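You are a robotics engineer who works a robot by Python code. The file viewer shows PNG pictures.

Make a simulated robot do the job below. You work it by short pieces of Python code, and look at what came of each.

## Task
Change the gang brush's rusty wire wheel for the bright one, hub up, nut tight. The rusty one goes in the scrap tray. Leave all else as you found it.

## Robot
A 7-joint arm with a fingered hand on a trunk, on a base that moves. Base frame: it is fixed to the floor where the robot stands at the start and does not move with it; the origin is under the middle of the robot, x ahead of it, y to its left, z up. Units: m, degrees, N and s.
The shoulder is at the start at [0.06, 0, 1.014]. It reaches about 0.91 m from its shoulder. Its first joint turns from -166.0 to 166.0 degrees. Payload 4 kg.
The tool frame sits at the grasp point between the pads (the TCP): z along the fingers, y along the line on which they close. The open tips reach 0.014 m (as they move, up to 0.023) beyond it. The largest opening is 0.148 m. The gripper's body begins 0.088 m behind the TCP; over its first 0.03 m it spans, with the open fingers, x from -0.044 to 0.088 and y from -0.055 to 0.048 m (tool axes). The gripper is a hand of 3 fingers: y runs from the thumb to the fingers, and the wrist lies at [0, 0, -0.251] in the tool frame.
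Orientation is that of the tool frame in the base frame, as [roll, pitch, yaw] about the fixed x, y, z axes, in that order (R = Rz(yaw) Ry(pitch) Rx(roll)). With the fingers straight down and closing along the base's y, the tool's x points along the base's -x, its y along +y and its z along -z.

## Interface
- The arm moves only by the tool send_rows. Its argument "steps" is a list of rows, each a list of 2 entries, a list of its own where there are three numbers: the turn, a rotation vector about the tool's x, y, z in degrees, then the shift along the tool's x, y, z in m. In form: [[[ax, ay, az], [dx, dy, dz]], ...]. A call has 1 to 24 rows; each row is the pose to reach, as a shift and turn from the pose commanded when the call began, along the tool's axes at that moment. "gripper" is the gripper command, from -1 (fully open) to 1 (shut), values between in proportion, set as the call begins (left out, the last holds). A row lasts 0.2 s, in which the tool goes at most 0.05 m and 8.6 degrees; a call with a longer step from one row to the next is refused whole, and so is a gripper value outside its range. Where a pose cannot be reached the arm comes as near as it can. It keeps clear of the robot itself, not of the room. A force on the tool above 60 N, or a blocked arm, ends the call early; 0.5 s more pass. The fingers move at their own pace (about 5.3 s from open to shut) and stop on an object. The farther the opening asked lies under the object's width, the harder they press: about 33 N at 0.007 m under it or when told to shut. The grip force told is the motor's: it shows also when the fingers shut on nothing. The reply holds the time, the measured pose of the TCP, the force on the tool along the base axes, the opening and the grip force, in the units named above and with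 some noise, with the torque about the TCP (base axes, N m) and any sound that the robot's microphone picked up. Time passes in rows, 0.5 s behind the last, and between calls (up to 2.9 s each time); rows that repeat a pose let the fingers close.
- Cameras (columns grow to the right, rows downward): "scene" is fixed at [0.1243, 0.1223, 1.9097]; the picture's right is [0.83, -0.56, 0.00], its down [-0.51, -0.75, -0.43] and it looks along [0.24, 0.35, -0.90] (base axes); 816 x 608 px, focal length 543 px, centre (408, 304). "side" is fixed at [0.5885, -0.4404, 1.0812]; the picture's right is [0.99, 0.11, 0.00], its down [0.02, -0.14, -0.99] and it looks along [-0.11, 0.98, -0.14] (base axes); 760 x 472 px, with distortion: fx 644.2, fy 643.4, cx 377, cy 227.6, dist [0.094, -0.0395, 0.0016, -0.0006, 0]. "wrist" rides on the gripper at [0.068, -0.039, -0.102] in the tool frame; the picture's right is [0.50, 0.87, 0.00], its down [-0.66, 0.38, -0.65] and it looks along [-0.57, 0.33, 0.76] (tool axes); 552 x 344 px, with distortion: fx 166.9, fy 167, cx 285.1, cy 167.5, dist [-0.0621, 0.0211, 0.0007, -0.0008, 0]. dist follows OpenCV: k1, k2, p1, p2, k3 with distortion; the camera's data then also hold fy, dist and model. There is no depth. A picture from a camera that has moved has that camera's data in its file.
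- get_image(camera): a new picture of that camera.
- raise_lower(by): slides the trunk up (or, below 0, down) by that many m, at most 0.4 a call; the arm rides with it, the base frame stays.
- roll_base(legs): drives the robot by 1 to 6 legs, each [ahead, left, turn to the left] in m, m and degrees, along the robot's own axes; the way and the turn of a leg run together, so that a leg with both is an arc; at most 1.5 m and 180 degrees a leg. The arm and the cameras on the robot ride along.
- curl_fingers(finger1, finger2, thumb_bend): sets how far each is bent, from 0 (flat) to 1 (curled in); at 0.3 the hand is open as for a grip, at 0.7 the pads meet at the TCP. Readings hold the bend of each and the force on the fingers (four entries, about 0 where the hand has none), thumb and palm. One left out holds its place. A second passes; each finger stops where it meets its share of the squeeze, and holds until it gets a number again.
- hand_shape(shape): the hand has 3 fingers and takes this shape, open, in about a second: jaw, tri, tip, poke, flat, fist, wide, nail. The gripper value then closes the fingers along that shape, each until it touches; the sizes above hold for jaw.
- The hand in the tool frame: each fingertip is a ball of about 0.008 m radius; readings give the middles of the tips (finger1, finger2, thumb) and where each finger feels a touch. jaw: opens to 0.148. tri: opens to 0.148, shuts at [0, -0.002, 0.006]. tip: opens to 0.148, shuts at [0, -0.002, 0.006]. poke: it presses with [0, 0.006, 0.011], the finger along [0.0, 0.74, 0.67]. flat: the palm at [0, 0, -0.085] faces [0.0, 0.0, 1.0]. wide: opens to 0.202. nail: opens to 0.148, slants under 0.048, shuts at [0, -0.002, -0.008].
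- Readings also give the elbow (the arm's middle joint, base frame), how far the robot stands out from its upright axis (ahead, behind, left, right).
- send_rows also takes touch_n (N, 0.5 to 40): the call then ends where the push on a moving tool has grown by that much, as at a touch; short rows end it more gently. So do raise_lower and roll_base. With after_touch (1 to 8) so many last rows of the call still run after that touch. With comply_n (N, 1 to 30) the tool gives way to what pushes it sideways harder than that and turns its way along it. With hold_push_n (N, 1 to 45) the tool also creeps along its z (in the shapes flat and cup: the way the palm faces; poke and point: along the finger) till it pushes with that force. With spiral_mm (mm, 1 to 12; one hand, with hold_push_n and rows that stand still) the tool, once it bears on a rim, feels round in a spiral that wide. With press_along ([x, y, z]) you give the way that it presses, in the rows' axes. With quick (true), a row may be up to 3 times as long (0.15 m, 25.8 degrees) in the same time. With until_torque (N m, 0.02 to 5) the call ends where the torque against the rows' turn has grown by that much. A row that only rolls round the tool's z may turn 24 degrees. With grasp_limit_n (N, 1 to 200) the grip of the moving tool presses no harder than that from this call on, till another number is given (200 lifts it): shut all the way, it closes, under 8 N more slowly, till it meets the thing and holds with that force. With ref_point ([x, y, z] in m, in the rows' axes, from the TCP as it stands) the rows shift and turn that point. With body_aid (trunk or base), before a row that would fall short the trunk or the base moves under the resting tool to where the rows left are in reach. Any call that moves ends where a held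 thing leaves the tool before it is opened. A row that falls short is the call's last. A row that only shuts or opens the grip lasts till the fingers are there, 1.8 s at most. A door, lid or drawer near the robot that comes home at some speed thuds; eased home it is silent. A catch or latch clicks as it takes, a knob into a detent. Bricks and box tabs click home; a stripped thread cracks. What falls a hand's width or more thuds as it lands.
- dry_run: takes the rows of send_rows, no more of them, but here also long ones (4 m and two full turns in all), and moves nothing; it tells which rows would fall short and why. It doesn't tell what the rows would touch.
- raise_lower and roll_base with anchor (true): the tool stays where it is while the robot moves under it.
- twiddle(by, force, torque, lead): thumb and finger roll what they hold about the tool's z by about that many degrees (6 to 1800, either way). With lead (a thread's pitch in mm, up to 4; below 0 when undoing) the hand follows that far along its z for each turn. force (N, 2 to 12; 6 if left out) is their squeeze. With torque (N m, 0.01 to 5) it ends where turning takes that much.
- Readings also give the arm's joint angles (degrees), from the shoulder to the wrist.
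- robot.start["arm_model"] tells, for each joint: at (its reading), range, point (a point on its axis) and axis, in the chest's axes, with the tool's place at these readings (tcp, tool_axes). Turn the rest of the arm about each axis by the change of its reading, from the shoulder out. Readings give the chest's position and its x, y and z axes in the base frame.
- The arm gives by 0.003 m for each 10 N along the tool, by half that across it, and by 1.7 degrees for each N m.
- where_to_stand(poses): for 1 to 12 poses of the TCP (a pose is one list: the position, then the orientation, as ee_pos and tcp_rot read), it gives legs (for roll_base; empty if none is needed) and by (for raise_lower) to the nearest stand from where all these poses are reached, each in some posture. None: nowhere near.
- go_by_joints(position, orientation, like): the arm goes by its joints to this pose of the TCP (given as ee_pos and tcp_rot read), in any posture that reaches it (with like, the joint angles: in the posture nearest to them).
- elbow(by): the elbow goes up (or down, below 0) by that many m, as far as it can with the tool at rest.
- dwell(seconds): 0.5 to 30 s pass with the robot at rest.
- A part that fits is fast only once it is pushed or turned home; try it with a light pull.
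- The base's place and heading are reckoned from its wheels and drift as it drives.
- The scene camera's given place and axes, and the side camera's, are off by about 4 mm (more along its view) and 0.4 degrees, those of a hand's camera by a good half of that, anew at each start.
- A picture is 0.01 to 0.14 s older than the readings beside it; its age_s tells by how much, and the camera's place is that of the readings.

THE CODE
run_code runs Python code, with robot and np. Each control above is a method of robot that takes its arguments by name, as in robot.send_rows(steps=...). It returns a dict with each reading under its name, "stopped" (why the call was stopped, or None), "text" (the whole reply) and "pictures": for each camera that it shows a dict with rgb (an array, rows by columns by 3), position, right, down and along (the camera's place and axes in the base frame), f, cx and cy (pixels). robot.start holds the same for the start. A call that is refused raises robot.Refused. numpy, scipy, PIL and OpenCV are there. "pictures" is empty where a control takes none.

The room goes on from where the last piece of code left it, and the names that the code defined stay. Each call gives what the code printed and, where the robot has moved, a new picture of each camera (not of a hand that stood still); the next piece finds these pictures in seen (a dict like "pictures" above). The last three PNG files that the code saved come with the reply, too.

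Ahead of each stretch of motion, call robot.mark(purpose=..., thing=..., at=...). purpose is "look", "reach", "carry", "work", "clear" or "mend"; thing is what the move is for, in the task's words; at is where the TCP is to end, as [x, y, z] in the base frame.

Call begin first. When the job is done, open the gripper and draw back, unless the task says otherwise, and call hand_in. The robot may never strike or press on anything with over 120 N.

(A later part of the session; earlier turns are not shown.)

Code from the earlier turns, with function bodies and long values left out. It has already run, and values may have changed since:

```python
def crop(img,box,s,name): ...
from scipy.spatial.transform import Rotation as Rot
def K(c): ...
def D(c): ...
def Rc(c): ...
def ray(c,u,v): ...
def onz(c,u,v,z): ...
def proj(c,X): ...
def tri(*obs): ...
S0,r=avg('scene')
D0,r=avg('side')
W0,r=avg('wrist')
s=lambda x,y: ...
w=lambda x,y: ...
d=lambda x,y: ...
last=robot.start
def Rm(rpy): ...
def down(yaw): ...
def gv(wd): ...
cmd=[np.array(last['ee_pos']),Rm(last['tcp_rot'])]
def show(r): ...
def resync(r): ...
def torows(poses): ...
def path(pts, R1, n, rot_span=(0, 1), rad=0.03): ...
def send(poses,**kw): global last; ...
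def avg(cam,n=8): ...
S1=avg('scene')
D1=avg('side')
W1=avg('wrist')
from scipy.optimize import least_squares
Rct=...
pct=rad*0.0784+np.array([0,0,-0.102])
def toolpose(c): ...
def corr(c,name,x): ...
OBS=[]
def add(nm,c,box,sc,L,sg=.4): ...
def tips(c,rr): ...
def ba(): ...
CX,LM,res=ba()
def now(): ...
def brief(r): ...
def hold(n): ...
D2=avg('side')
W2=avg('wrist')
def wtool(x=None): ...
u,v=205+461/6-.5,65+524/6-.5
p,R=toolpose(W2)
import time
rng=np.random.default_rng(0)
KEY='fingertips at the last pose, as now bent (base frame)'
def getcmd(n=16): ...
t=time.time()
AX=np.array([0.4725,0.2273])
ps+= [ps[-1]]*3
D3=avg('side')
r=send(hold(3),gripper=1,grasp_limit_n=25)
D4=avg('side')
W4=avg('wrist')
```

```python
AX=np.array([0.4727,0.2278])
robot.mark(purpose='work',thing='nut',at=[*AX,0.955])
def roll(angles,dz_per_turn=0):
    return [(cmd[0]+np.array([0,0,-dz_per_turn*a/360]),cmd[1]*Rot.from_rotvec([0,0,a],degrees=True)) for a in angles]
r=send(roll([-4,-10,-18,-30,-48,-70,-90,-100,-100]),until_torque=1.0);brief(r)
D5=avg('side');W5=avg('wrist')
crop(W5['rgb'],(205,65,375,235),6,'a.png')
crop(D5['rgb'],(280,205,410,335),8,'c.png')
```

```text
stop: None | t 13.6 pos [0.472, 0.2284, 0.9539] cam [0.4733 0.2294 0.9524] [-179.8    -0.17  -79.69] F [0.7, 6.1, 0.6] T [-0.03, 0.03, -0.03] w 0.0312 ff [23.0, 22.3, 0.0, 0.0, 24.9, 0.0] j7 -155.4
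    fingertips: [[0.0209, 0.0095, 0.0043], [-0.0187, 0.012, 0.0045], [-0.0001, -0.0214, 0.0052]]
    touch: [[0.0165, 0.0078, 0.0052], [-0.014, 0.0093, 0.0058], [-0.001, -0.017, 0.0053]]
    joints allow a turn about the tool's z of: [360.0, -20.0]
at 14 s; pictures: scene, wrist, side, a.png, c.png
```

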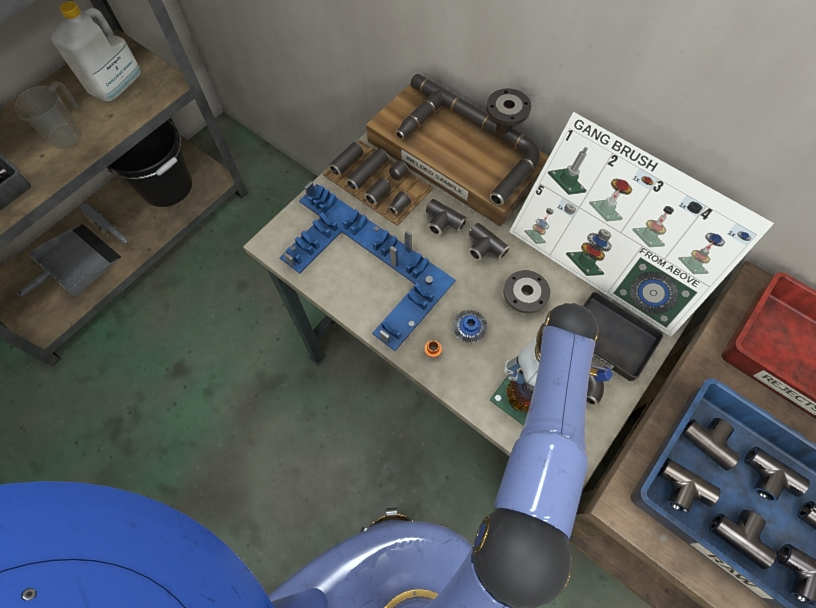

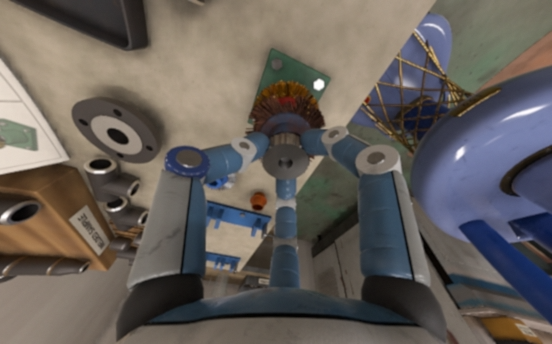

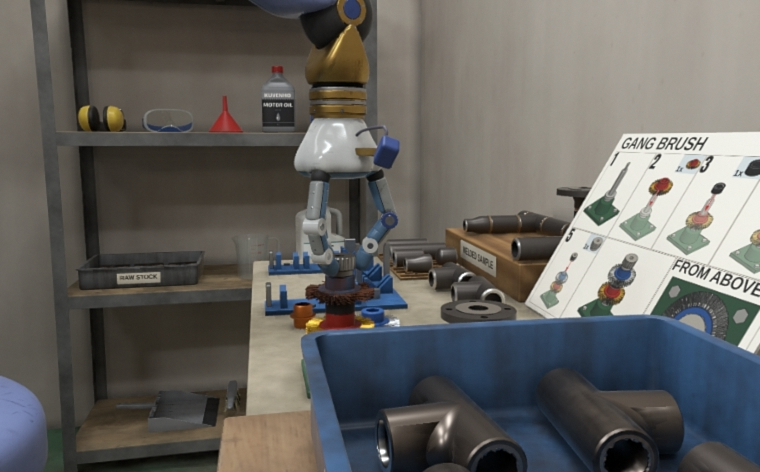

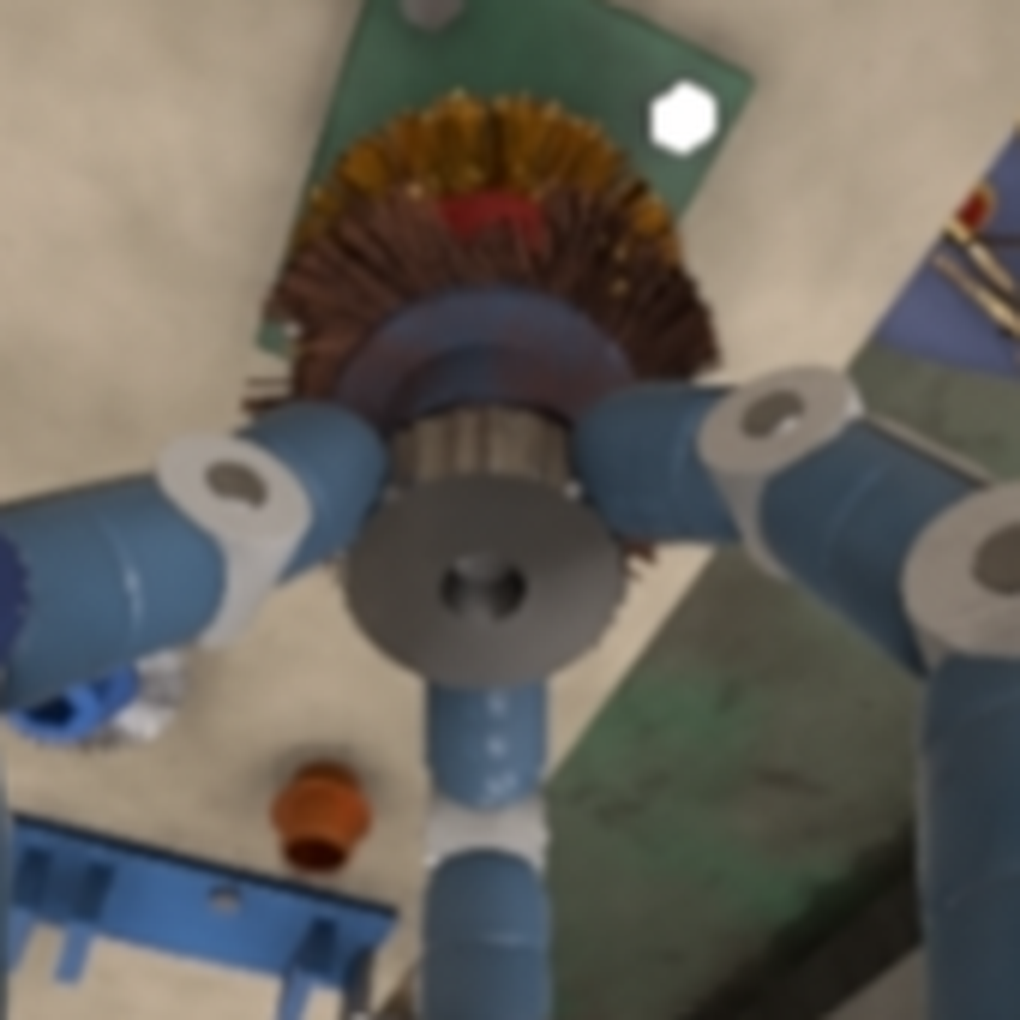

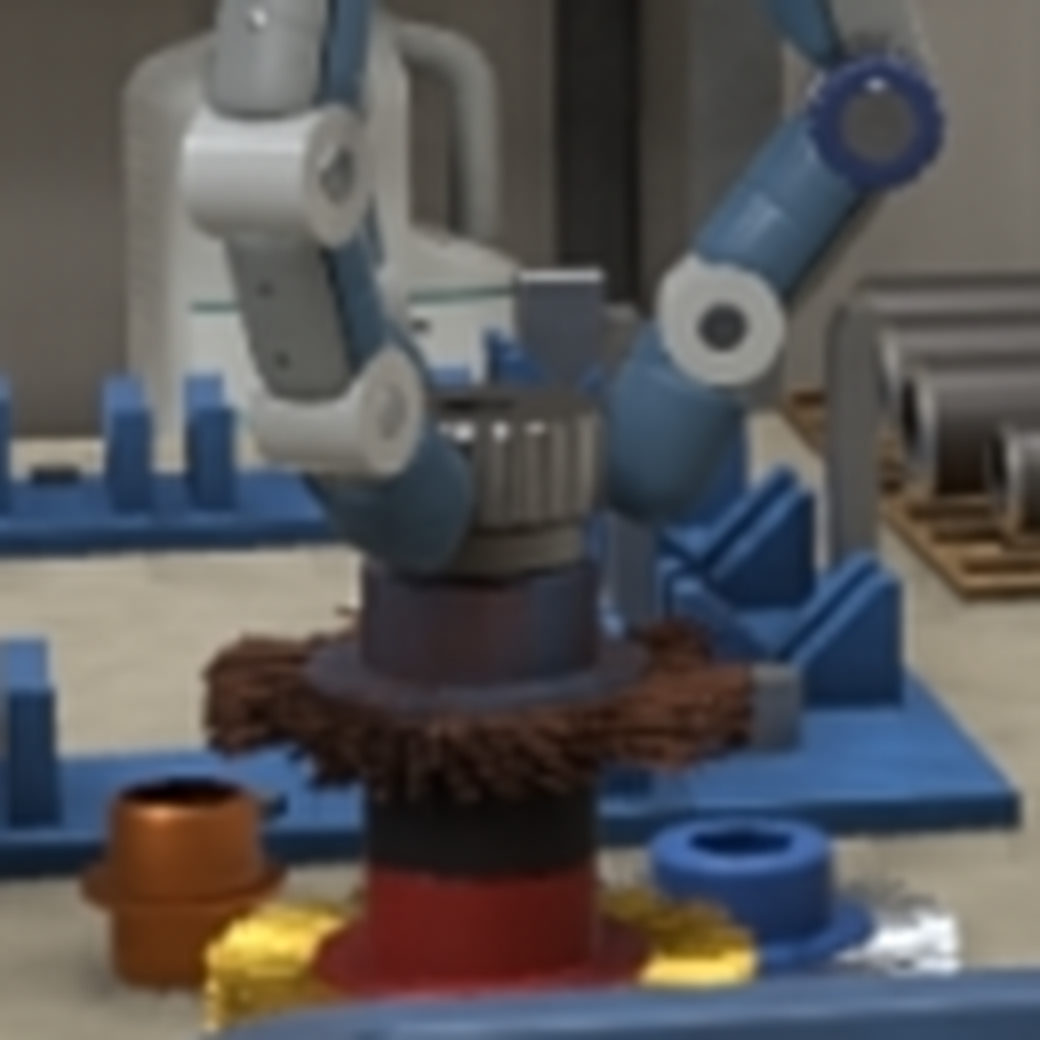

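```python
AX=np.array([0.4727,0.2283])
def prof(total,mx=23.5):
    s=np.sign(total);T=abs(total)
    n=int(np.ceil(T/mx+1.0)); w_=np.ones(n); w_[0]=.5; w_[-1]=.5
    return list(s*T*np.cumsum(w_)/w_.sum())
def yawof(R): return R.as_euler('xyz',degrees=True)[2]
def rewind(ang,z,wd=0.048):
    p=np.array([*AX,z]);R=down(yawof(cmd[1]))
    ps=[(p,R)]*3+[(p,R*Rot.from_rotvec([0,0,a],degrees=True)) for a in prof(ang)]
    return send(ps,gripper=gv(wd))
r=rewind(310,0.9552);brief(r)
r=send(hold(1),gripper=1,grasp_limit_n=14);brief(r)
try:
    r=send(roll(prof(-310)+[-310,-310],2.5));brief(r)
except robot.Refused as e: print('refused',e)
D6=avg('side')
crop(D6['rgb'],(280,205,410,335),8,'c.png')
```

```text
stop: None | t 17.8 pos [0.4724, 0.2283, 0.9551] cam [0.4721 0.2282 0.9542] [-179.73   -0.02  -30.31] F [-0.2, -0.1, -0.4] T [0.01, 0.0, 0.01] w 0.0499 ff [0.0, 0.1, 0.0, 0.1, 0.0, 0.0] j7 134.0
    fingertips: [[0.0285, 0.0154, 0.0057], [-0.0277, 0.0163, 0.0051], [0.0004, -0.032, 0.0051]]
    joints allow a turn about the tool's z of: [70.0, -330.0]
stop: None | t 19.5 pos [0.4726, 0.2285, 0.9549] cam [0.4726 0.228  0.9549] [-179.53   -0.03  -30.12] F [0.6, 0.8, 0.0] T [-0.02, 0.01, 0.06] w 0.0336 ff [8.8, 7.4, 0.0, 0.0, 8.7, 0.1] j7 133.8
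    mean force: [0.19, 0.14, 0.28]
    fingertips: [[0.02, 0.0108, 0.0065], [-0.0191, 0.0117, 0.0055], [0.0, -0.0238, 0.0048]]
    touch: [[0.0149, 0.0093, 0.0059], [-0.0161, 0.0087, 0.0052], [0.001, -0.0173, 0.0047]]
    joints allow a turn about the tool's z of: [70.0, -330.0]
refused -1.6145833333333335 is not a number from -1.5 to 1.5
at 19 s; pictures: scene, wrist, side, c.png
```

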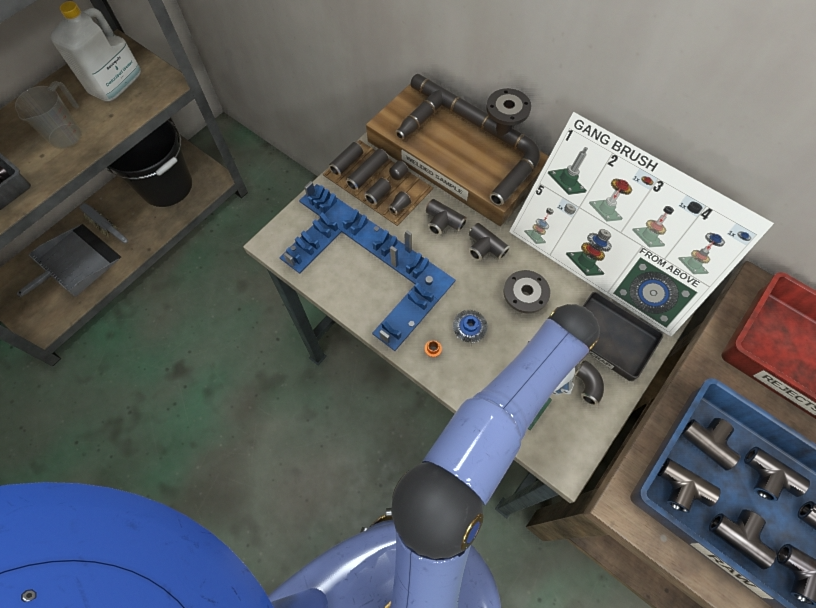

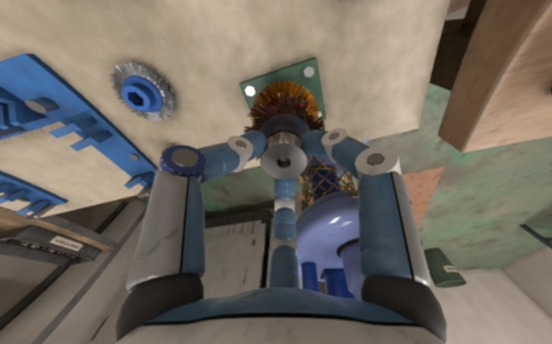

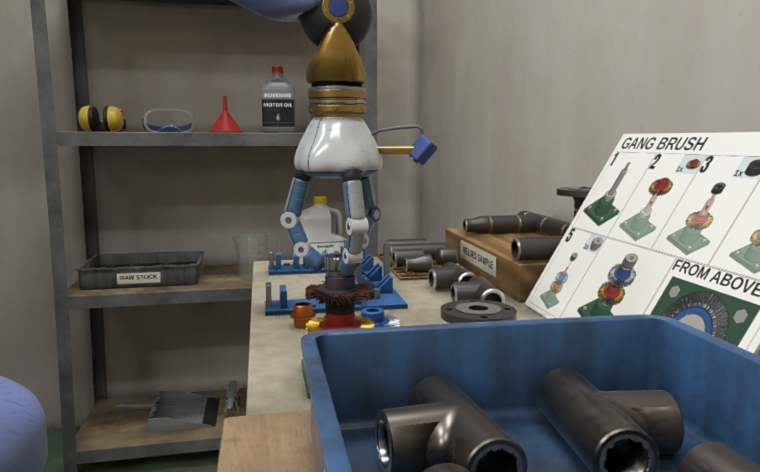

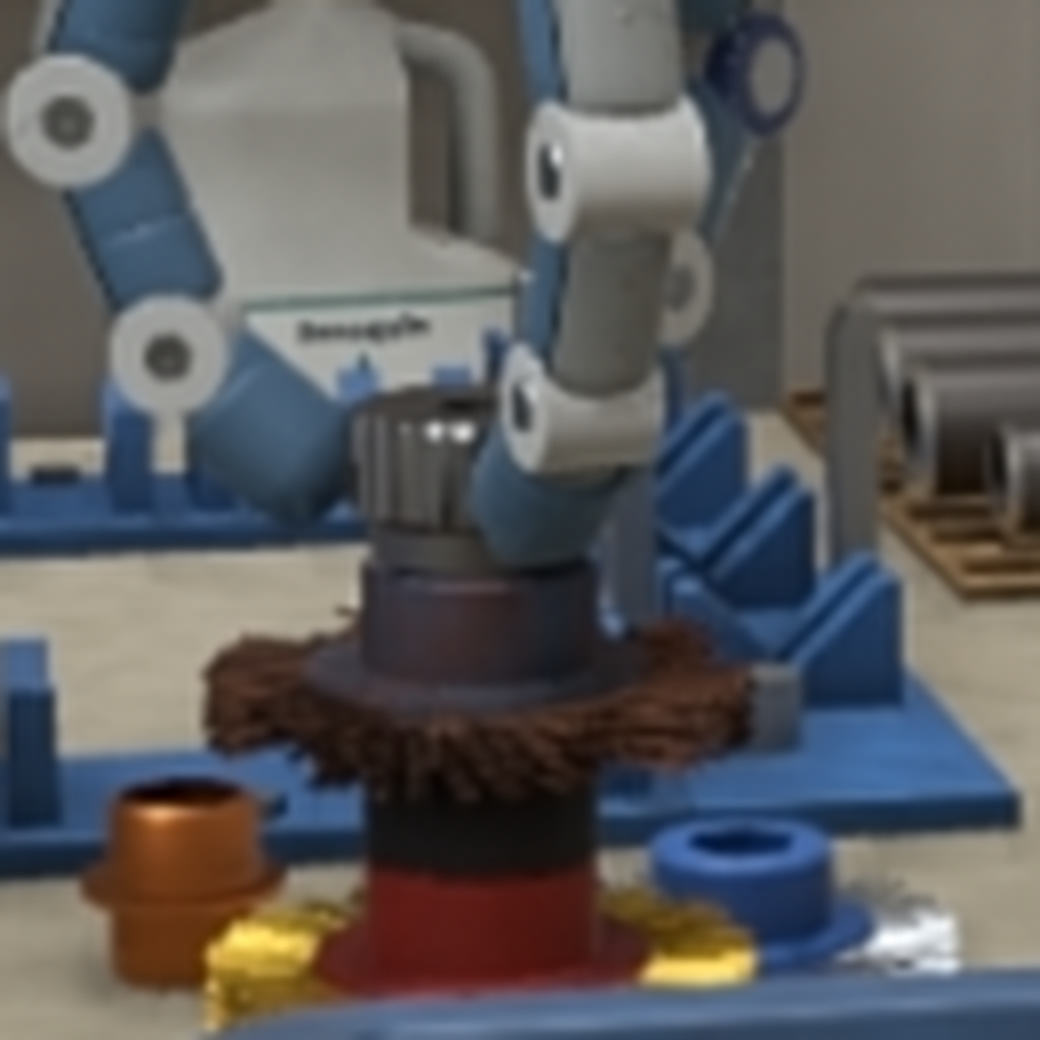

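```python
W6=avg('wrist');c6=(cmd[0].copy(),cmd[1])
_send=send
def send(poses,**kw):
    assert all(np.linalg.norm(np.array(p)-cmd[0])<0.6 for p,R in poses)
    return _send(poses,**kw)
try:
    r=send(roll(prof(-310)+[-310,-310],0.0027));brief(r)
except robot.Refused as e: print('refused',e)
D7=avg('side')
crop(D7['rgb'],(280,205,410,335),8,'c.png')
crop(W6['rgb'],(100,50,190,130),12,'a.png')
```

```text
stop: None | t 23.0 pos [0.4718, 0.2282, 0.9567] cam [0.4728 0.2278 0.9562] [-179.88    0.2   -80.08] F [0.0, -2.0, -1.0] T [0.0, 0.02, -0.01] w 0.0333 ff [12.9, 10.6, 0.0, 0.1, 11.1, 0.1] j7 -155.0
    mean force: [-0.83, -0.87, -1.13]
    fingertips: [[0.0207, 0.0124, 0.0045], [-0.0191, 0.0117, 0.0055], [-0.0003, -0.0229, 0.0053]]
    touch: [[0.0151, 0.0101, 0.0052], [-0.0165, 0.0081, 0.0056], [0.0018, -0.0178, 0.0049]]
    joints allow a turn about the tool's z of: [360.0, -20.0]
at 23 s; pictures: scene, wrist, side, c.png, a.png
```

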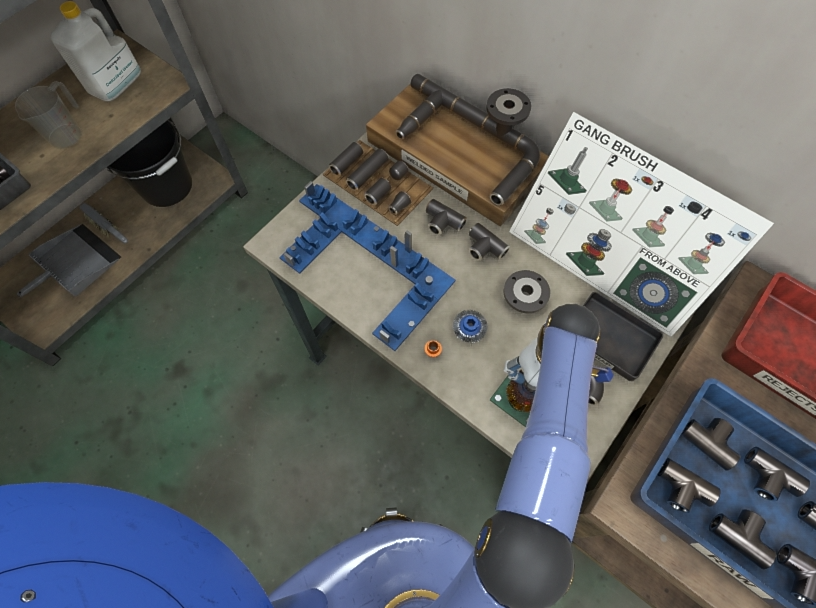

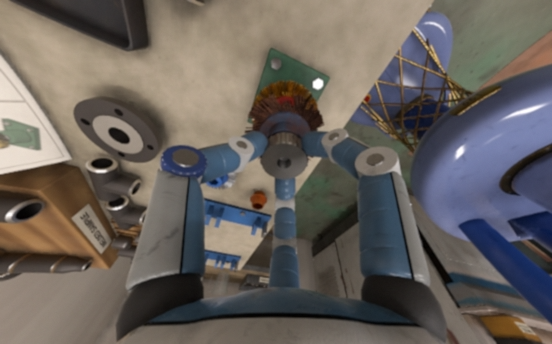

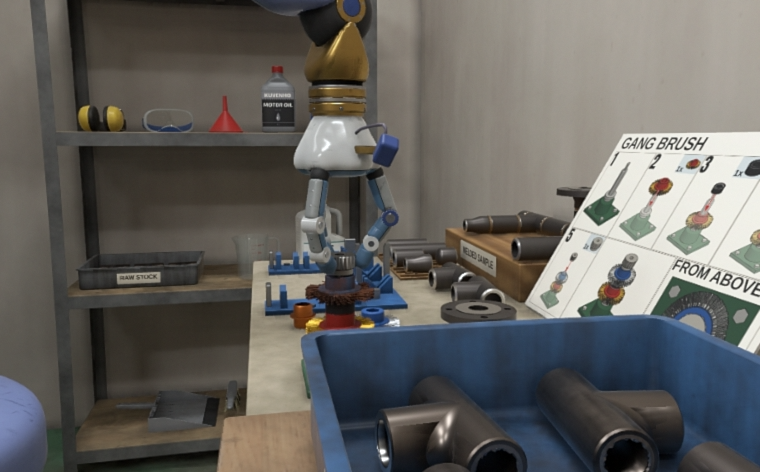

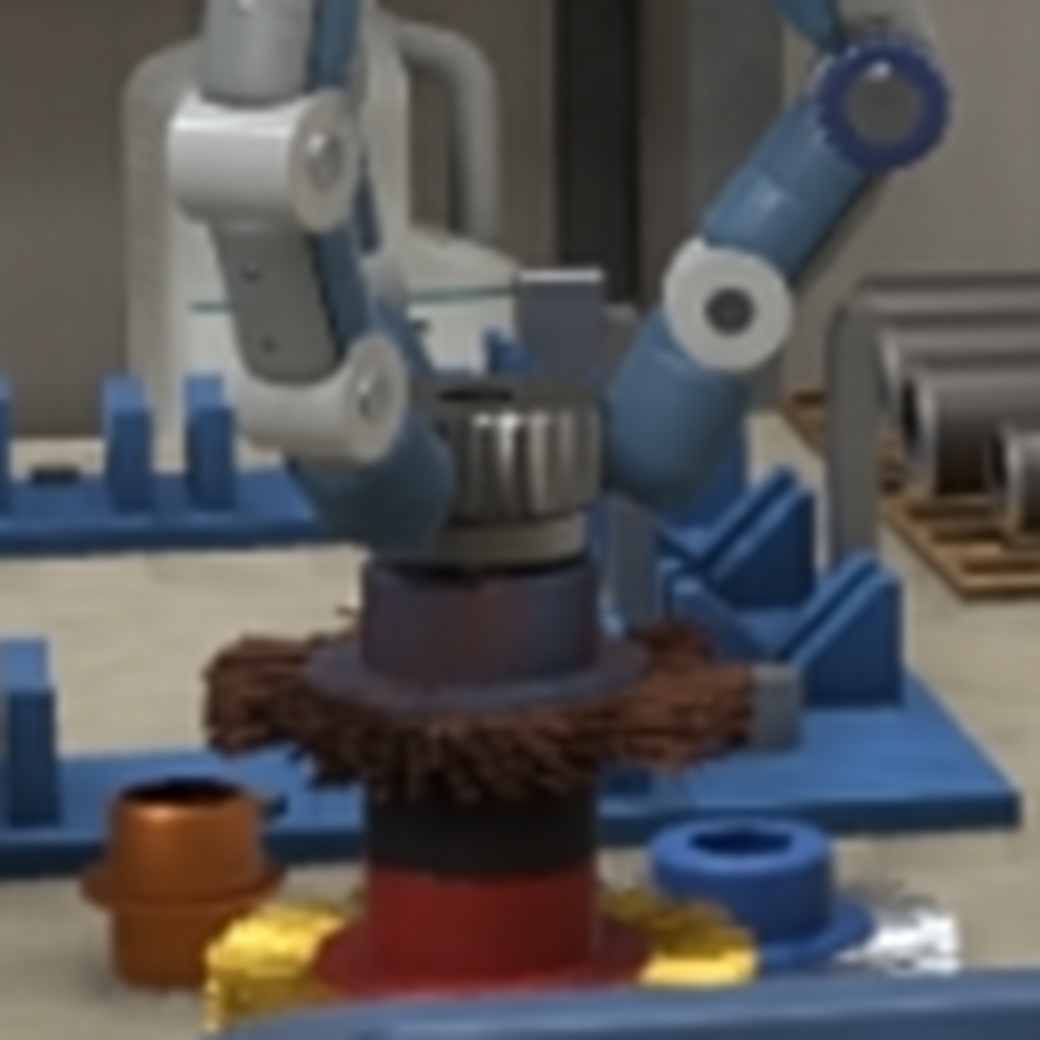

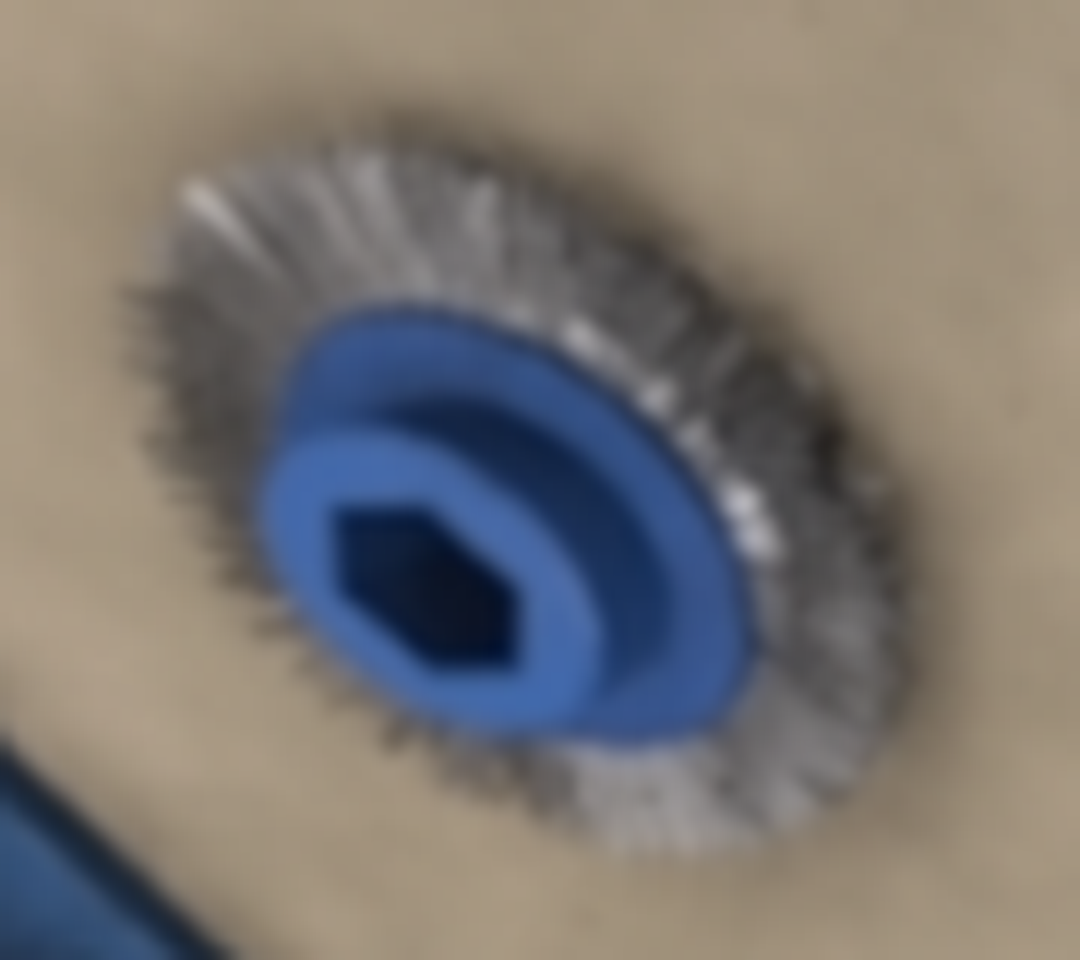

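```python
AX=np.array([0.4726,0.2282])
turned=410
def nutz(t): return 0.9548+0.0015*t/360
for k in range(3):
    r=rewind(310,nutz(turned),0.046)
    r=send(hold(1),gripper=1,grasp_limit_n=16);print('grip',r['gripper_width'],r['touch'],r['mean force'])
    ps=roll(prof(-310),0.0025); e=(ps[-1][0]+[0,0,0.0018],ps[-1][1])
    r=send(ps+[e,e,e]);turned+=310;print(turned);brief(r)
    if r['stopped'] or r['mean force'][2]>-2.2: break
D7=avg('side')
crop(D7['rgb'],(280,205,410,335),8,'c.png')
```

```text
grip 0.0341 [[0.0159, 0.0084, 0.0052], [-0.0142, 0.0105, 0.005], [-0.0016, -0.0182, 0.0048]] [0.39, -0.16, 0.14]
720
stop: None | t 32.4 pos [0.4717, 0.2284, 0.9574] cam [0.4724 0.2272 0.9574] [179.94   0.12 -79.66] F [-2.0, 1.6, -6.0] T [0.02, 0.03, -0.02] w 0.0327 ff [13.2, 13.6, 0.1, 0.0, 11.8, 0.1] j7 -156.1
    mean force: [-1.47, 2.09, -5.6]
    fingertips: [[0.0194, 0.0109, 0.0061], [-0.0203, 0.0124, 0.0044], [-0.0001, -0.0233, 0.0053]]
    touch: [[0.0144, 0.0081, 0.006], [-0.0142, 0.0101, 0.0049], [-0.0008, -0.0179, 0.0048]]
    joints allow a turn about the tool's z of: [360.0, -20.0]
grip 0.0303 [[0.0159, 0.0094, 0.006], [-0.0143, 0.0081, 0.0059], [-0.0007, -0.0171, 0.006]] [0.23, -0.13, 0.13]
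1030
stop: None | t 41.7 pos [0.4727, 0.229, 0.9594] cam [0.4727 0.2281 0.9602] [-179.83   -0.1   -80.06] F [0.0, 2.2, -4.8] T [0.0, 0.0, -0.05] w 0.0303 ff [13.9, 13.9, 0.0, 0.1, 14.7, 0.1] j7 -155.5
    mean force: [0.96, 1.24, -4.75]
    fingertips: [[0.0205, 0.0109, 0.006], [-0.0193, 0.0103, 0.0055], [0.0, -0.0217, 0.0054]]
    touch: [[0.0155, 0.0092, 0.0061], [-0.015, 0.0094, 0.0047], [0.0001, -0.0174, 0.0057]]
    joints allow a turn about the tool's z of: [360.0, -20.0]
grip 0.0324 [[0.015, 0.01, 0.0048], [-0.0159, 0.0083, 0.0046], [0.0015, -0.0176, 0.0058]] [0.19, 0.35, 0.08]
1340
stop: None | t 50.8 pos [0.4733, 0.2277, 0.9607] cam [0.4727 0.2269 0.9599] [179.87  -0.21 -80.01] F [-1.1, -1.2, -3.9] T [-0.01, 0.0, 0.01] w 0.0315 ff [15.1, 13.6, 0.1, 0.1, 12.9, 0.1] j7 -155.2
    mean force: [-0.82, -0.66, -3.84]
    fingertips: [[0.0201, 0.0117, 0.0062], [-0.0194, 0.011, 0.0048], [-0.0004, -0.0217, 0.0048]]
    touch: [[0.0152, 0.0104, 0.0062], [-0.0157, 0.0094, 0.005], [0.0005, -0.0166, 0.0047]]
    joints allow a turn about the tool's z of: [360.0, -20.0]
at 51 s; pictures: scene, wrist, side, c.png
```

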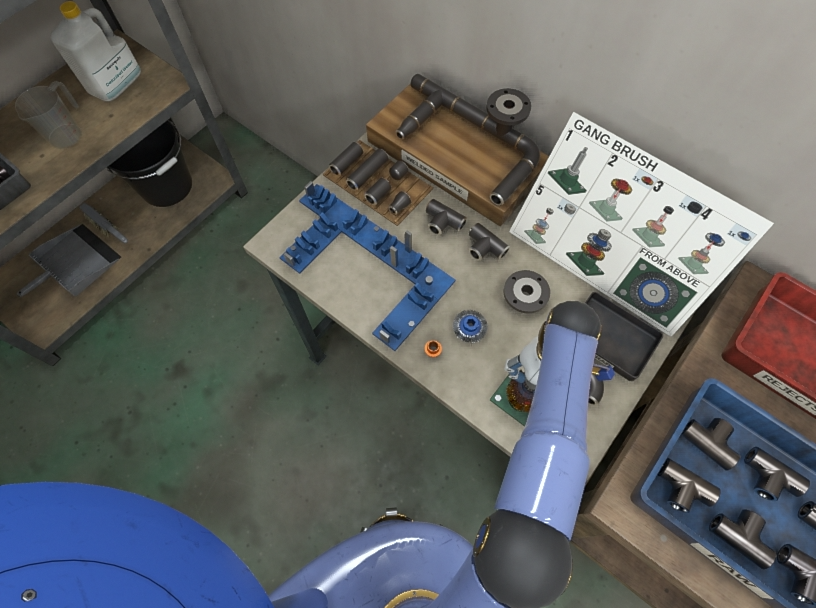

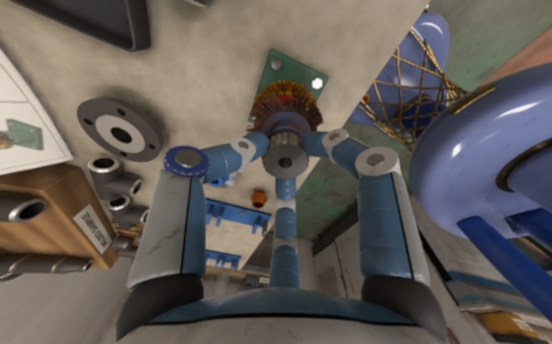

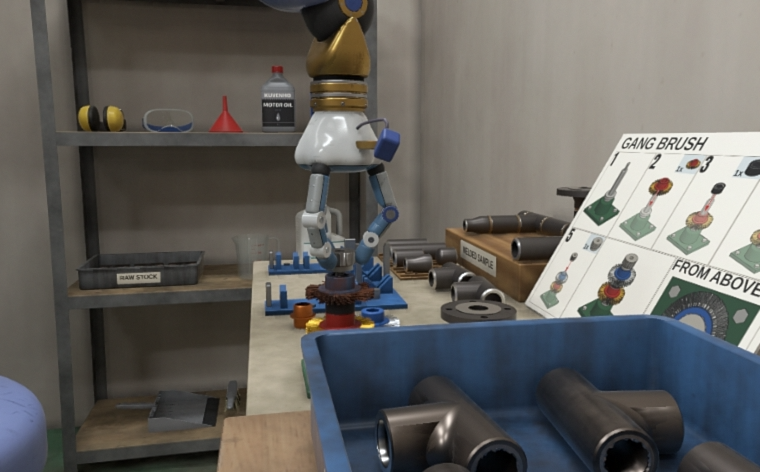

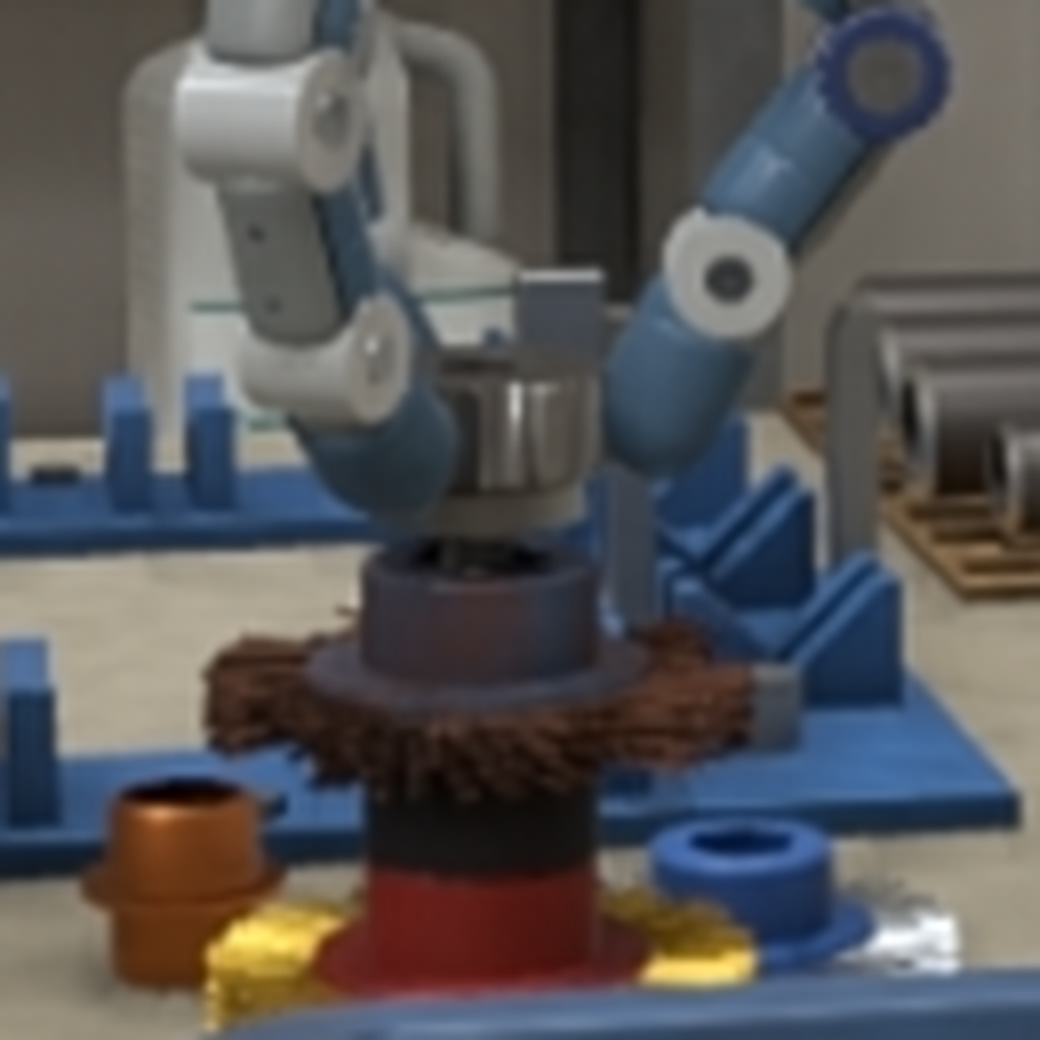

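```python
for k in range(6):
    r=rewind(310,nutz(turned),0.046)
    r=send(hold(1),gripper=1,grasp_limit_n=16);print('grip',r['gripper_width'],r['touch'],r['mean force'])
    ps=roll(prof(-310),0.0025); e=(ps[-1][0]+[0,0,0.0018],ps[-1][1])
    r=send(ps+[e,e,e]);turned+=310;print(turned,r['stopped'],r['ee_pos'],cmd[0],r['mean force'],r['ft_torque'],r.get('sound'))
    if r['stopped'] or r['mean force'][2]>-2.2: break
brief(r)
D7=avg('side')
crop(D7['rgb'],(280,205,410,335),8,'c.png')
```

```text
grip 0.0312 [[0.0152, 0.0078, 0.005], [-0.0144, 0.0086, 0.006], [-0.0012, -0.0187, 0.0063]] [0.4, 0.61, 0.23]
1650 None [0.4736, 0.2277, 0.9642] [0.4726 0.2282 0.9643] [0.02, 0.07, -1.26] [0.01, -0.03, 0.04] None
stop: None | t 60.2 pos [0.4736, 0.2277, 0.9642] cam [0.4739 0.2289 0.9639] [179.93  -0.21 -79.92] F [-0.3, 0.2, 0.0] T [0.01, -0.03, 0.04] w 0.0321 ff [14.7, 14.1, 0.0, 0.0, 15.6, 0.0] j7 -155.2
    mean force: [0.02, 0.07, -1.26]
    fingertips: [[0.0197, 0.0111, 0.0054], [-0.0192, 0.0099, 0.0055], [0.0003, -0.023, 0.0056]]
    touch: [[0.0157, 0.0081, 0.0061], [-0.014, 0.0096, 0.0056], [-0.0007, -0.0185, 0.0056]]
    joints allow a turn about the tool's z of: [360.0, -20.0]
at 60 s; pictures: scene, wrist, side, c.png
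```

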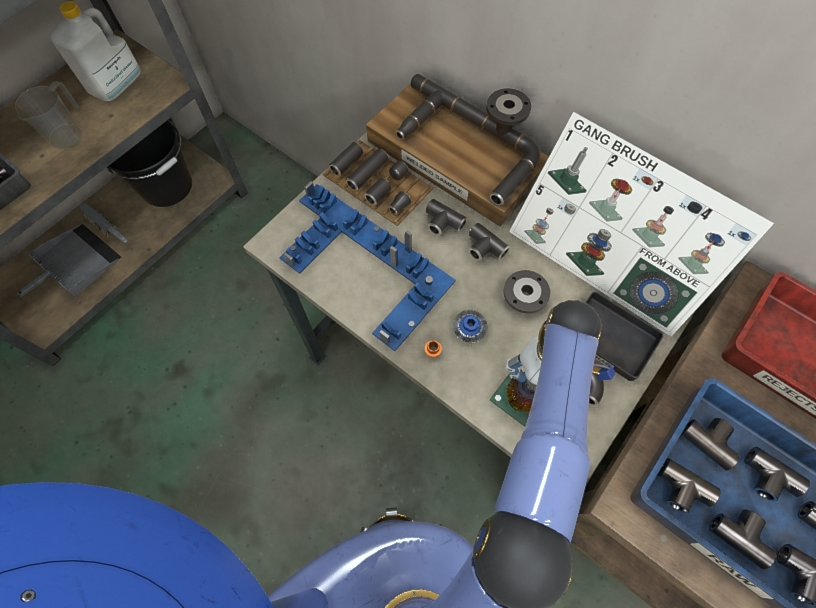

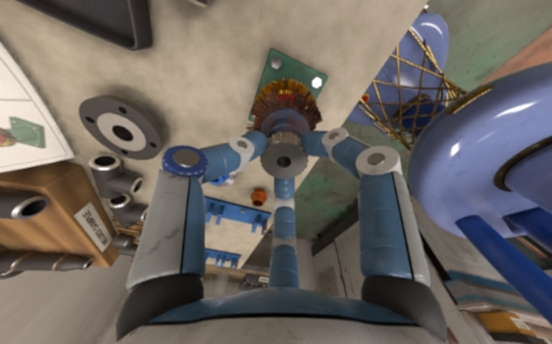

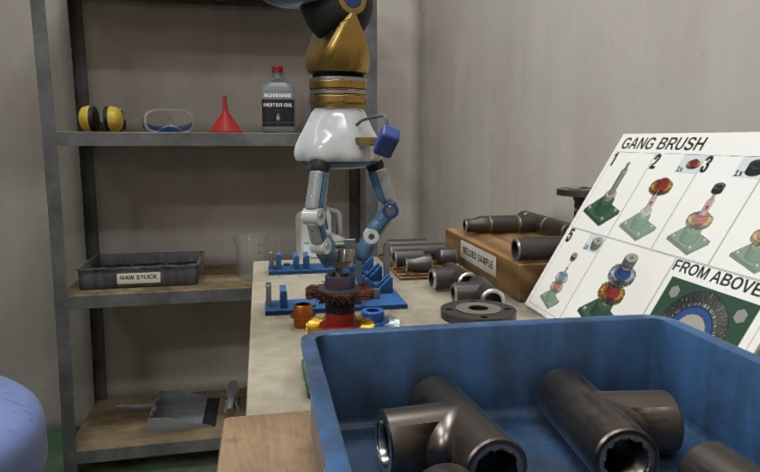

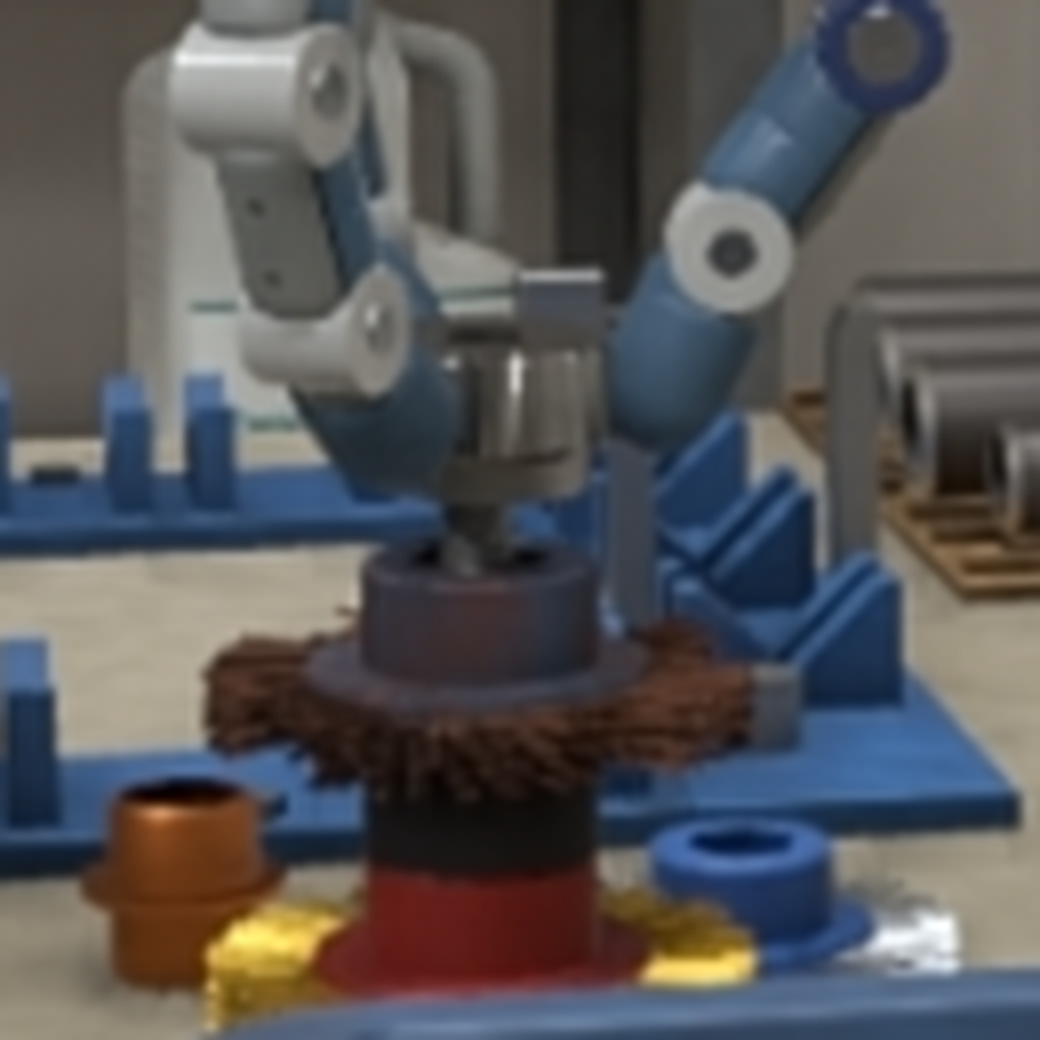

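```python
def wcam(c,pose,wt=.6):
    p,R=toolpose(c); p=wt*pose[0]+(1-wt)*p; R=R*Rot.from_rotvec(.4*(R.inv()*pose[1]).as_rotvec())
    o=dict(c);o['position']=p+R.apply(pct);o['right'],o['down'],o['along']=R.apply(Rct);return o
W4c=wcam(W4,(np.array([.4725,.2273,.9546]),down(180)));W6c=wcam(W6,c6);W1c=wcam(W1,(np.array([.475,.2281,.9922]),down(180)));W5c=wcam(W5,(np.array([.4725,.2281,.9547]),down(-80)))
OBS.clear()
add('scene',S0,(485,355),14,[('nut',686,366),('b1',184,601),('b2',622,927),('c1',68,630),('c2',636,1052)])
add('scene',S0,(430,260),5,[('fl',487,150),('h1',420,92),('h2',426,207),('h3',555,211)])
add('scene',S1,(446,302),20,[('wh',502,415)])
add('wrist',W0,(180,100),7,[('nut',246,566),('b1',481,259),('b2',248,215),('c1',524,224),('c2',220,165),('wh',806,554),('or',963,388),('fl',618,758),('h2',647,705),('h3',537,738)])
add('wrist',W1c,(205,45),7,[('nut',574,631),('b1',784,248),('b2',414,150),('c1',851,195),('c2',370,62),('fl',800,1093),('h2',865,1016),('h3',692,1061),('h1',903,1117)])
add('wrist',W4c,(205,65),6,[('nut',481,596),('b1',691,150),('b2',331,58),('c1',757,96),('fl',699,909),('h2',757,843),('h3',596,883),('h1',793,930)])
add('wrist',W5c,(205,65),6,[('or',315,855),('b2',433,-5)][:1])
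add('wrist',W6c,(100,50),12,[('wh',428,589)])
add('side',D0,(295,245),12,[('nut',535,130),('wh',932,783),('or',103,708)])
t0=tips(W0,.082);t1=tips(W1c,.0428)
add('side',D1,(280,165),8,[(t1[0],243,487),(t1[1],797,493),(t1[2],432,562)],.5)
add('side',D0,(110,0),6,[(t0[1],884,903),(t0[2],249,915)],.6)
add('wrist',W1c,(205,45),7,[(t1[0],942,603),(t1[1],556,1040),(t1[2],167,603)],2.5)
CX,LM,res=ba()
print(CX[:18].reshape(3,6));print(LM);print(np.round(res,1))
Sc=corr(S0,'scene',CX);Dc=corr(D0,'side',CX)
print('tray rim',[onz(Sc,430+x/5-.5,260+y/5-.5,0.85) for x,y in[(668,368),(818,155),(1170,372),(1025,598)]])
print('tray corner',tri((Sc,430+674/5-.5,260+366/5-.5),(corr(W1c,'wrist',CX),205+450/7-.5,45+957/7-.5)))
# heights along the spindle from the side picture
def zat(v,xy):
    zs=np.linspace(.8,1,2001);vs=proj(Dc,np.c_[np.tile(xy,(len(zs),1)),zs])[:,1];return float(np.interp(-v,-vs,zs))
tow=Dc['position'][:2]-AX;tow/=np.linalg.norm(tow)
for nm,y,rr in[('nut top',130,0),('nut bot',385,.014),('hub top',395,.016),('hub bot',545,.016),('flange',578,.023),('red top',838,.016)]: print(nm,zat(245+y/12-.5,AX+tow*rr))
o=LM['or'][:2];print('orange bottom',zat(245+1000/12-.5,o+tow*.012))
crop(S1['rgb'],(400,260,680,450),4.5,'b.png')
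```

```text
[[ 0.0001  0.0025 -0.0007 -0.0077  0.0004  0.0042]
 [ 0.0003 -0.0015  0.0034 -0.001  -0.002  -0.0043]
 [ 0.0013 -0.0022  0.0036 -0.0006 -0.005  -0.0008]]
{'b1': array([0.4361, 0.257 , 0.8321]), 'b2': array([0.4575, 0.1845, 0.8334]), 'c1': array([0.4216, 0.2646, 0.8245]), 'c2': array([0.4493, 0.1705, 0.8258]), 'fl': array([0.6297, 0.4042, 0.8572]), 'h1': array([0.6243, 0.443 , 0.8562]), 'h2': array([0.5913, 0.3987, 0.856 ]), 'h3': array([0.6355, 0.3659, 0.856 ]), 'nut': array([0.4726, 0.2283, 0.9576]), 'or': array([0.3888, 0.4155, 0.8535]), 'wh': array([0.4856, 0.4145, 0.8481])}
[ 0.   0.8 -0.1 -1.5  0.1  0.8  0.1 -0.5  0.7 -0.2 -0.4 -0.8  0.9 -1.5
  1.2 -0.2 -1.7 -0.3  0.3  0.1  0.1 -0.   0.3  0.  -0.5 -0.3 -0.6  0.1
  0.2  0.1  0.1  0.   0.  -0.2 -0.  -0.2  0.   0.7 -0.6  0.1  0.  -0.1
 -0.4 -0.2 -0.4 -0.1 -0.6 -0.3  0.6  0.4  0.   0.9  0.3 -0.1 -0.1  0.3
 -0.6 -0.6 -1.2  0.4 -0.6  0.3 -0.1  0.6 -0.6 -0.1  0.   0.4  0.1 -0.1
 -0.7 -0.5 -0.6  0.2  0.   0.3  1.4 -0.8  0.6 -0.3  0.5 -0.5  0.3  0.1
 -0.   0.1  0.6  0.1  0.8 -0.   0.1 -0.3 -0.3 -0.6  0.   0.1  0.4 -0.3
  0.4  0.  -0.7  0.   1.8 -0.6 -2.   0.7  0.4 -0.6  0.2  0.9 -0.8  0.2
 -0.7  0.1  0.2 -0.5  1.   0.1]
tray rim [array([0.6298, 0.2846, 0.85  ]), array([0.7498, 0.3227, 0.85  ]), array([0.8015, 0.1637, 0.85  ]), array([0.6817, 0.1273, 0.85  ])]
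tray corner (array([0.6301, 0.2815, 0.8564]), [np.float64(0.0015569706170462134), np.float64(0.0015569706170463146)])
nut top 0.957495019273633
nut bot 0.937523732627061
hub top 0.9370759061199904
hub bot 0.9237615859869239
flange 0.922538628942264
red top 0.8975908586660203
orange bottom 0.8225568465068381
at 60 s; pictures: b.png
```

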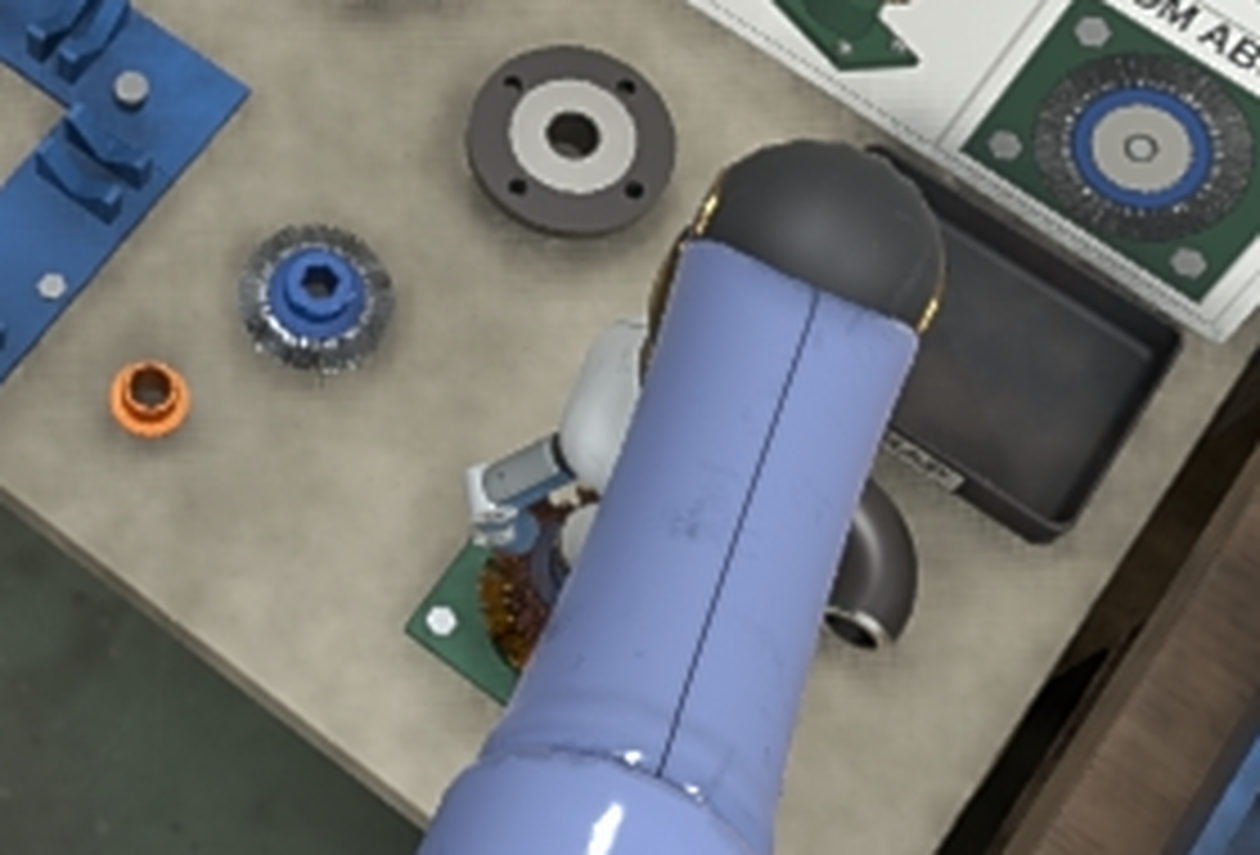

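```python
NS=np.array([0.555,0.321])
robot.mark(purpose='carry',thing='nut',at=[*NS,0.839])
ps=path([[*AX,1.002],[*NS,0.985],[*NS,0.848]],down(-80),16)
print(np.array([p for p,R in ps])[:6])
r=send(ps);brief(r)
if not r['stopped']:
    r=send(path([[*NS,0.834]],down(-80),6),touch_n=2.5);brief(r);getcmd()
W8=avg('wrist',4)
crop(W8['rgb'],(0,0,552,344),2.4,'a.png')
```

```text
[[0.4726 0.2282 0.9716]
 [0.4726 0.2282 0.9828]
 [0.4782 0.2345 0.9935]
 [0.4895 0.2473 0.9962]
 [0.5026 0.2619 0.9955]
 [0.5166 0.2778 0.9929]]
stop: None | t 64.0 pos [0.5534, 0.3203, 0.8482] cam [0.5541 0.3194 0.848 ] [179.98  -0.2  -80.01] F [-0.7, 0.3, -1.5] T [-0.01, 0.0, -0.01] w 0.0319 ff [14.1, 13.5, 0.0, 0.0, 16.3, 0.1] j7 -149.9
    fingertips: [[0.0197, 0.0111, 0.0054], [-0.0184, 0.0104, 0.005], [0.0003, -0.023, 0.0056]]
    touch: [[0.0157, 0.008, 0.0052], [-0.0145, 0.0091, 0.0039], [-0.0008, -0.0177, 0.0049]]
    joints allow a turn about the tool's z of: [360.0, -30.0]
stop: stopped in row 6: the force on the tool changed by as much as was asked; the commanded pose now lies on the row's line, as far along as the tool got | t 65.7 pos [0.5544, 0.3222, 0.838] cam [0.5553 0.3203 0.8387] [179.96  -0.14 -79.98] F [0.2, -0.7, -0.3] T [0.04, 0.0, -0.03] w 0.0319 ff [14.4, 13.5, 0.1, 0.1, 16.3, 0.0] j7 -149.8
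    fingertips: [[0.0197, 0.0111, 0.0054], [-0.0186, 0.0102, 0.0056], [0.0003, -0.023, 0.0056]]
    touch: [[0.0156, 0.0082, 0.0048], [-0.0154, 0.0088, 0.0049], [-0.0011, -0.0182, 0.005]]
    joints allow a turn about the tool's z of: [360.0, -30.0]
    stopped in row 6: the force on the tool changed by as much as was asked; the commanded pose now lies on the row's line, as far along as the tool got
cmd [0.5551 0.3211 0.8375] [-179.91    0.09  -80.09] n 11 rms 0.00025
at 66 s; pictures: scene, wrist, side, a.png
```

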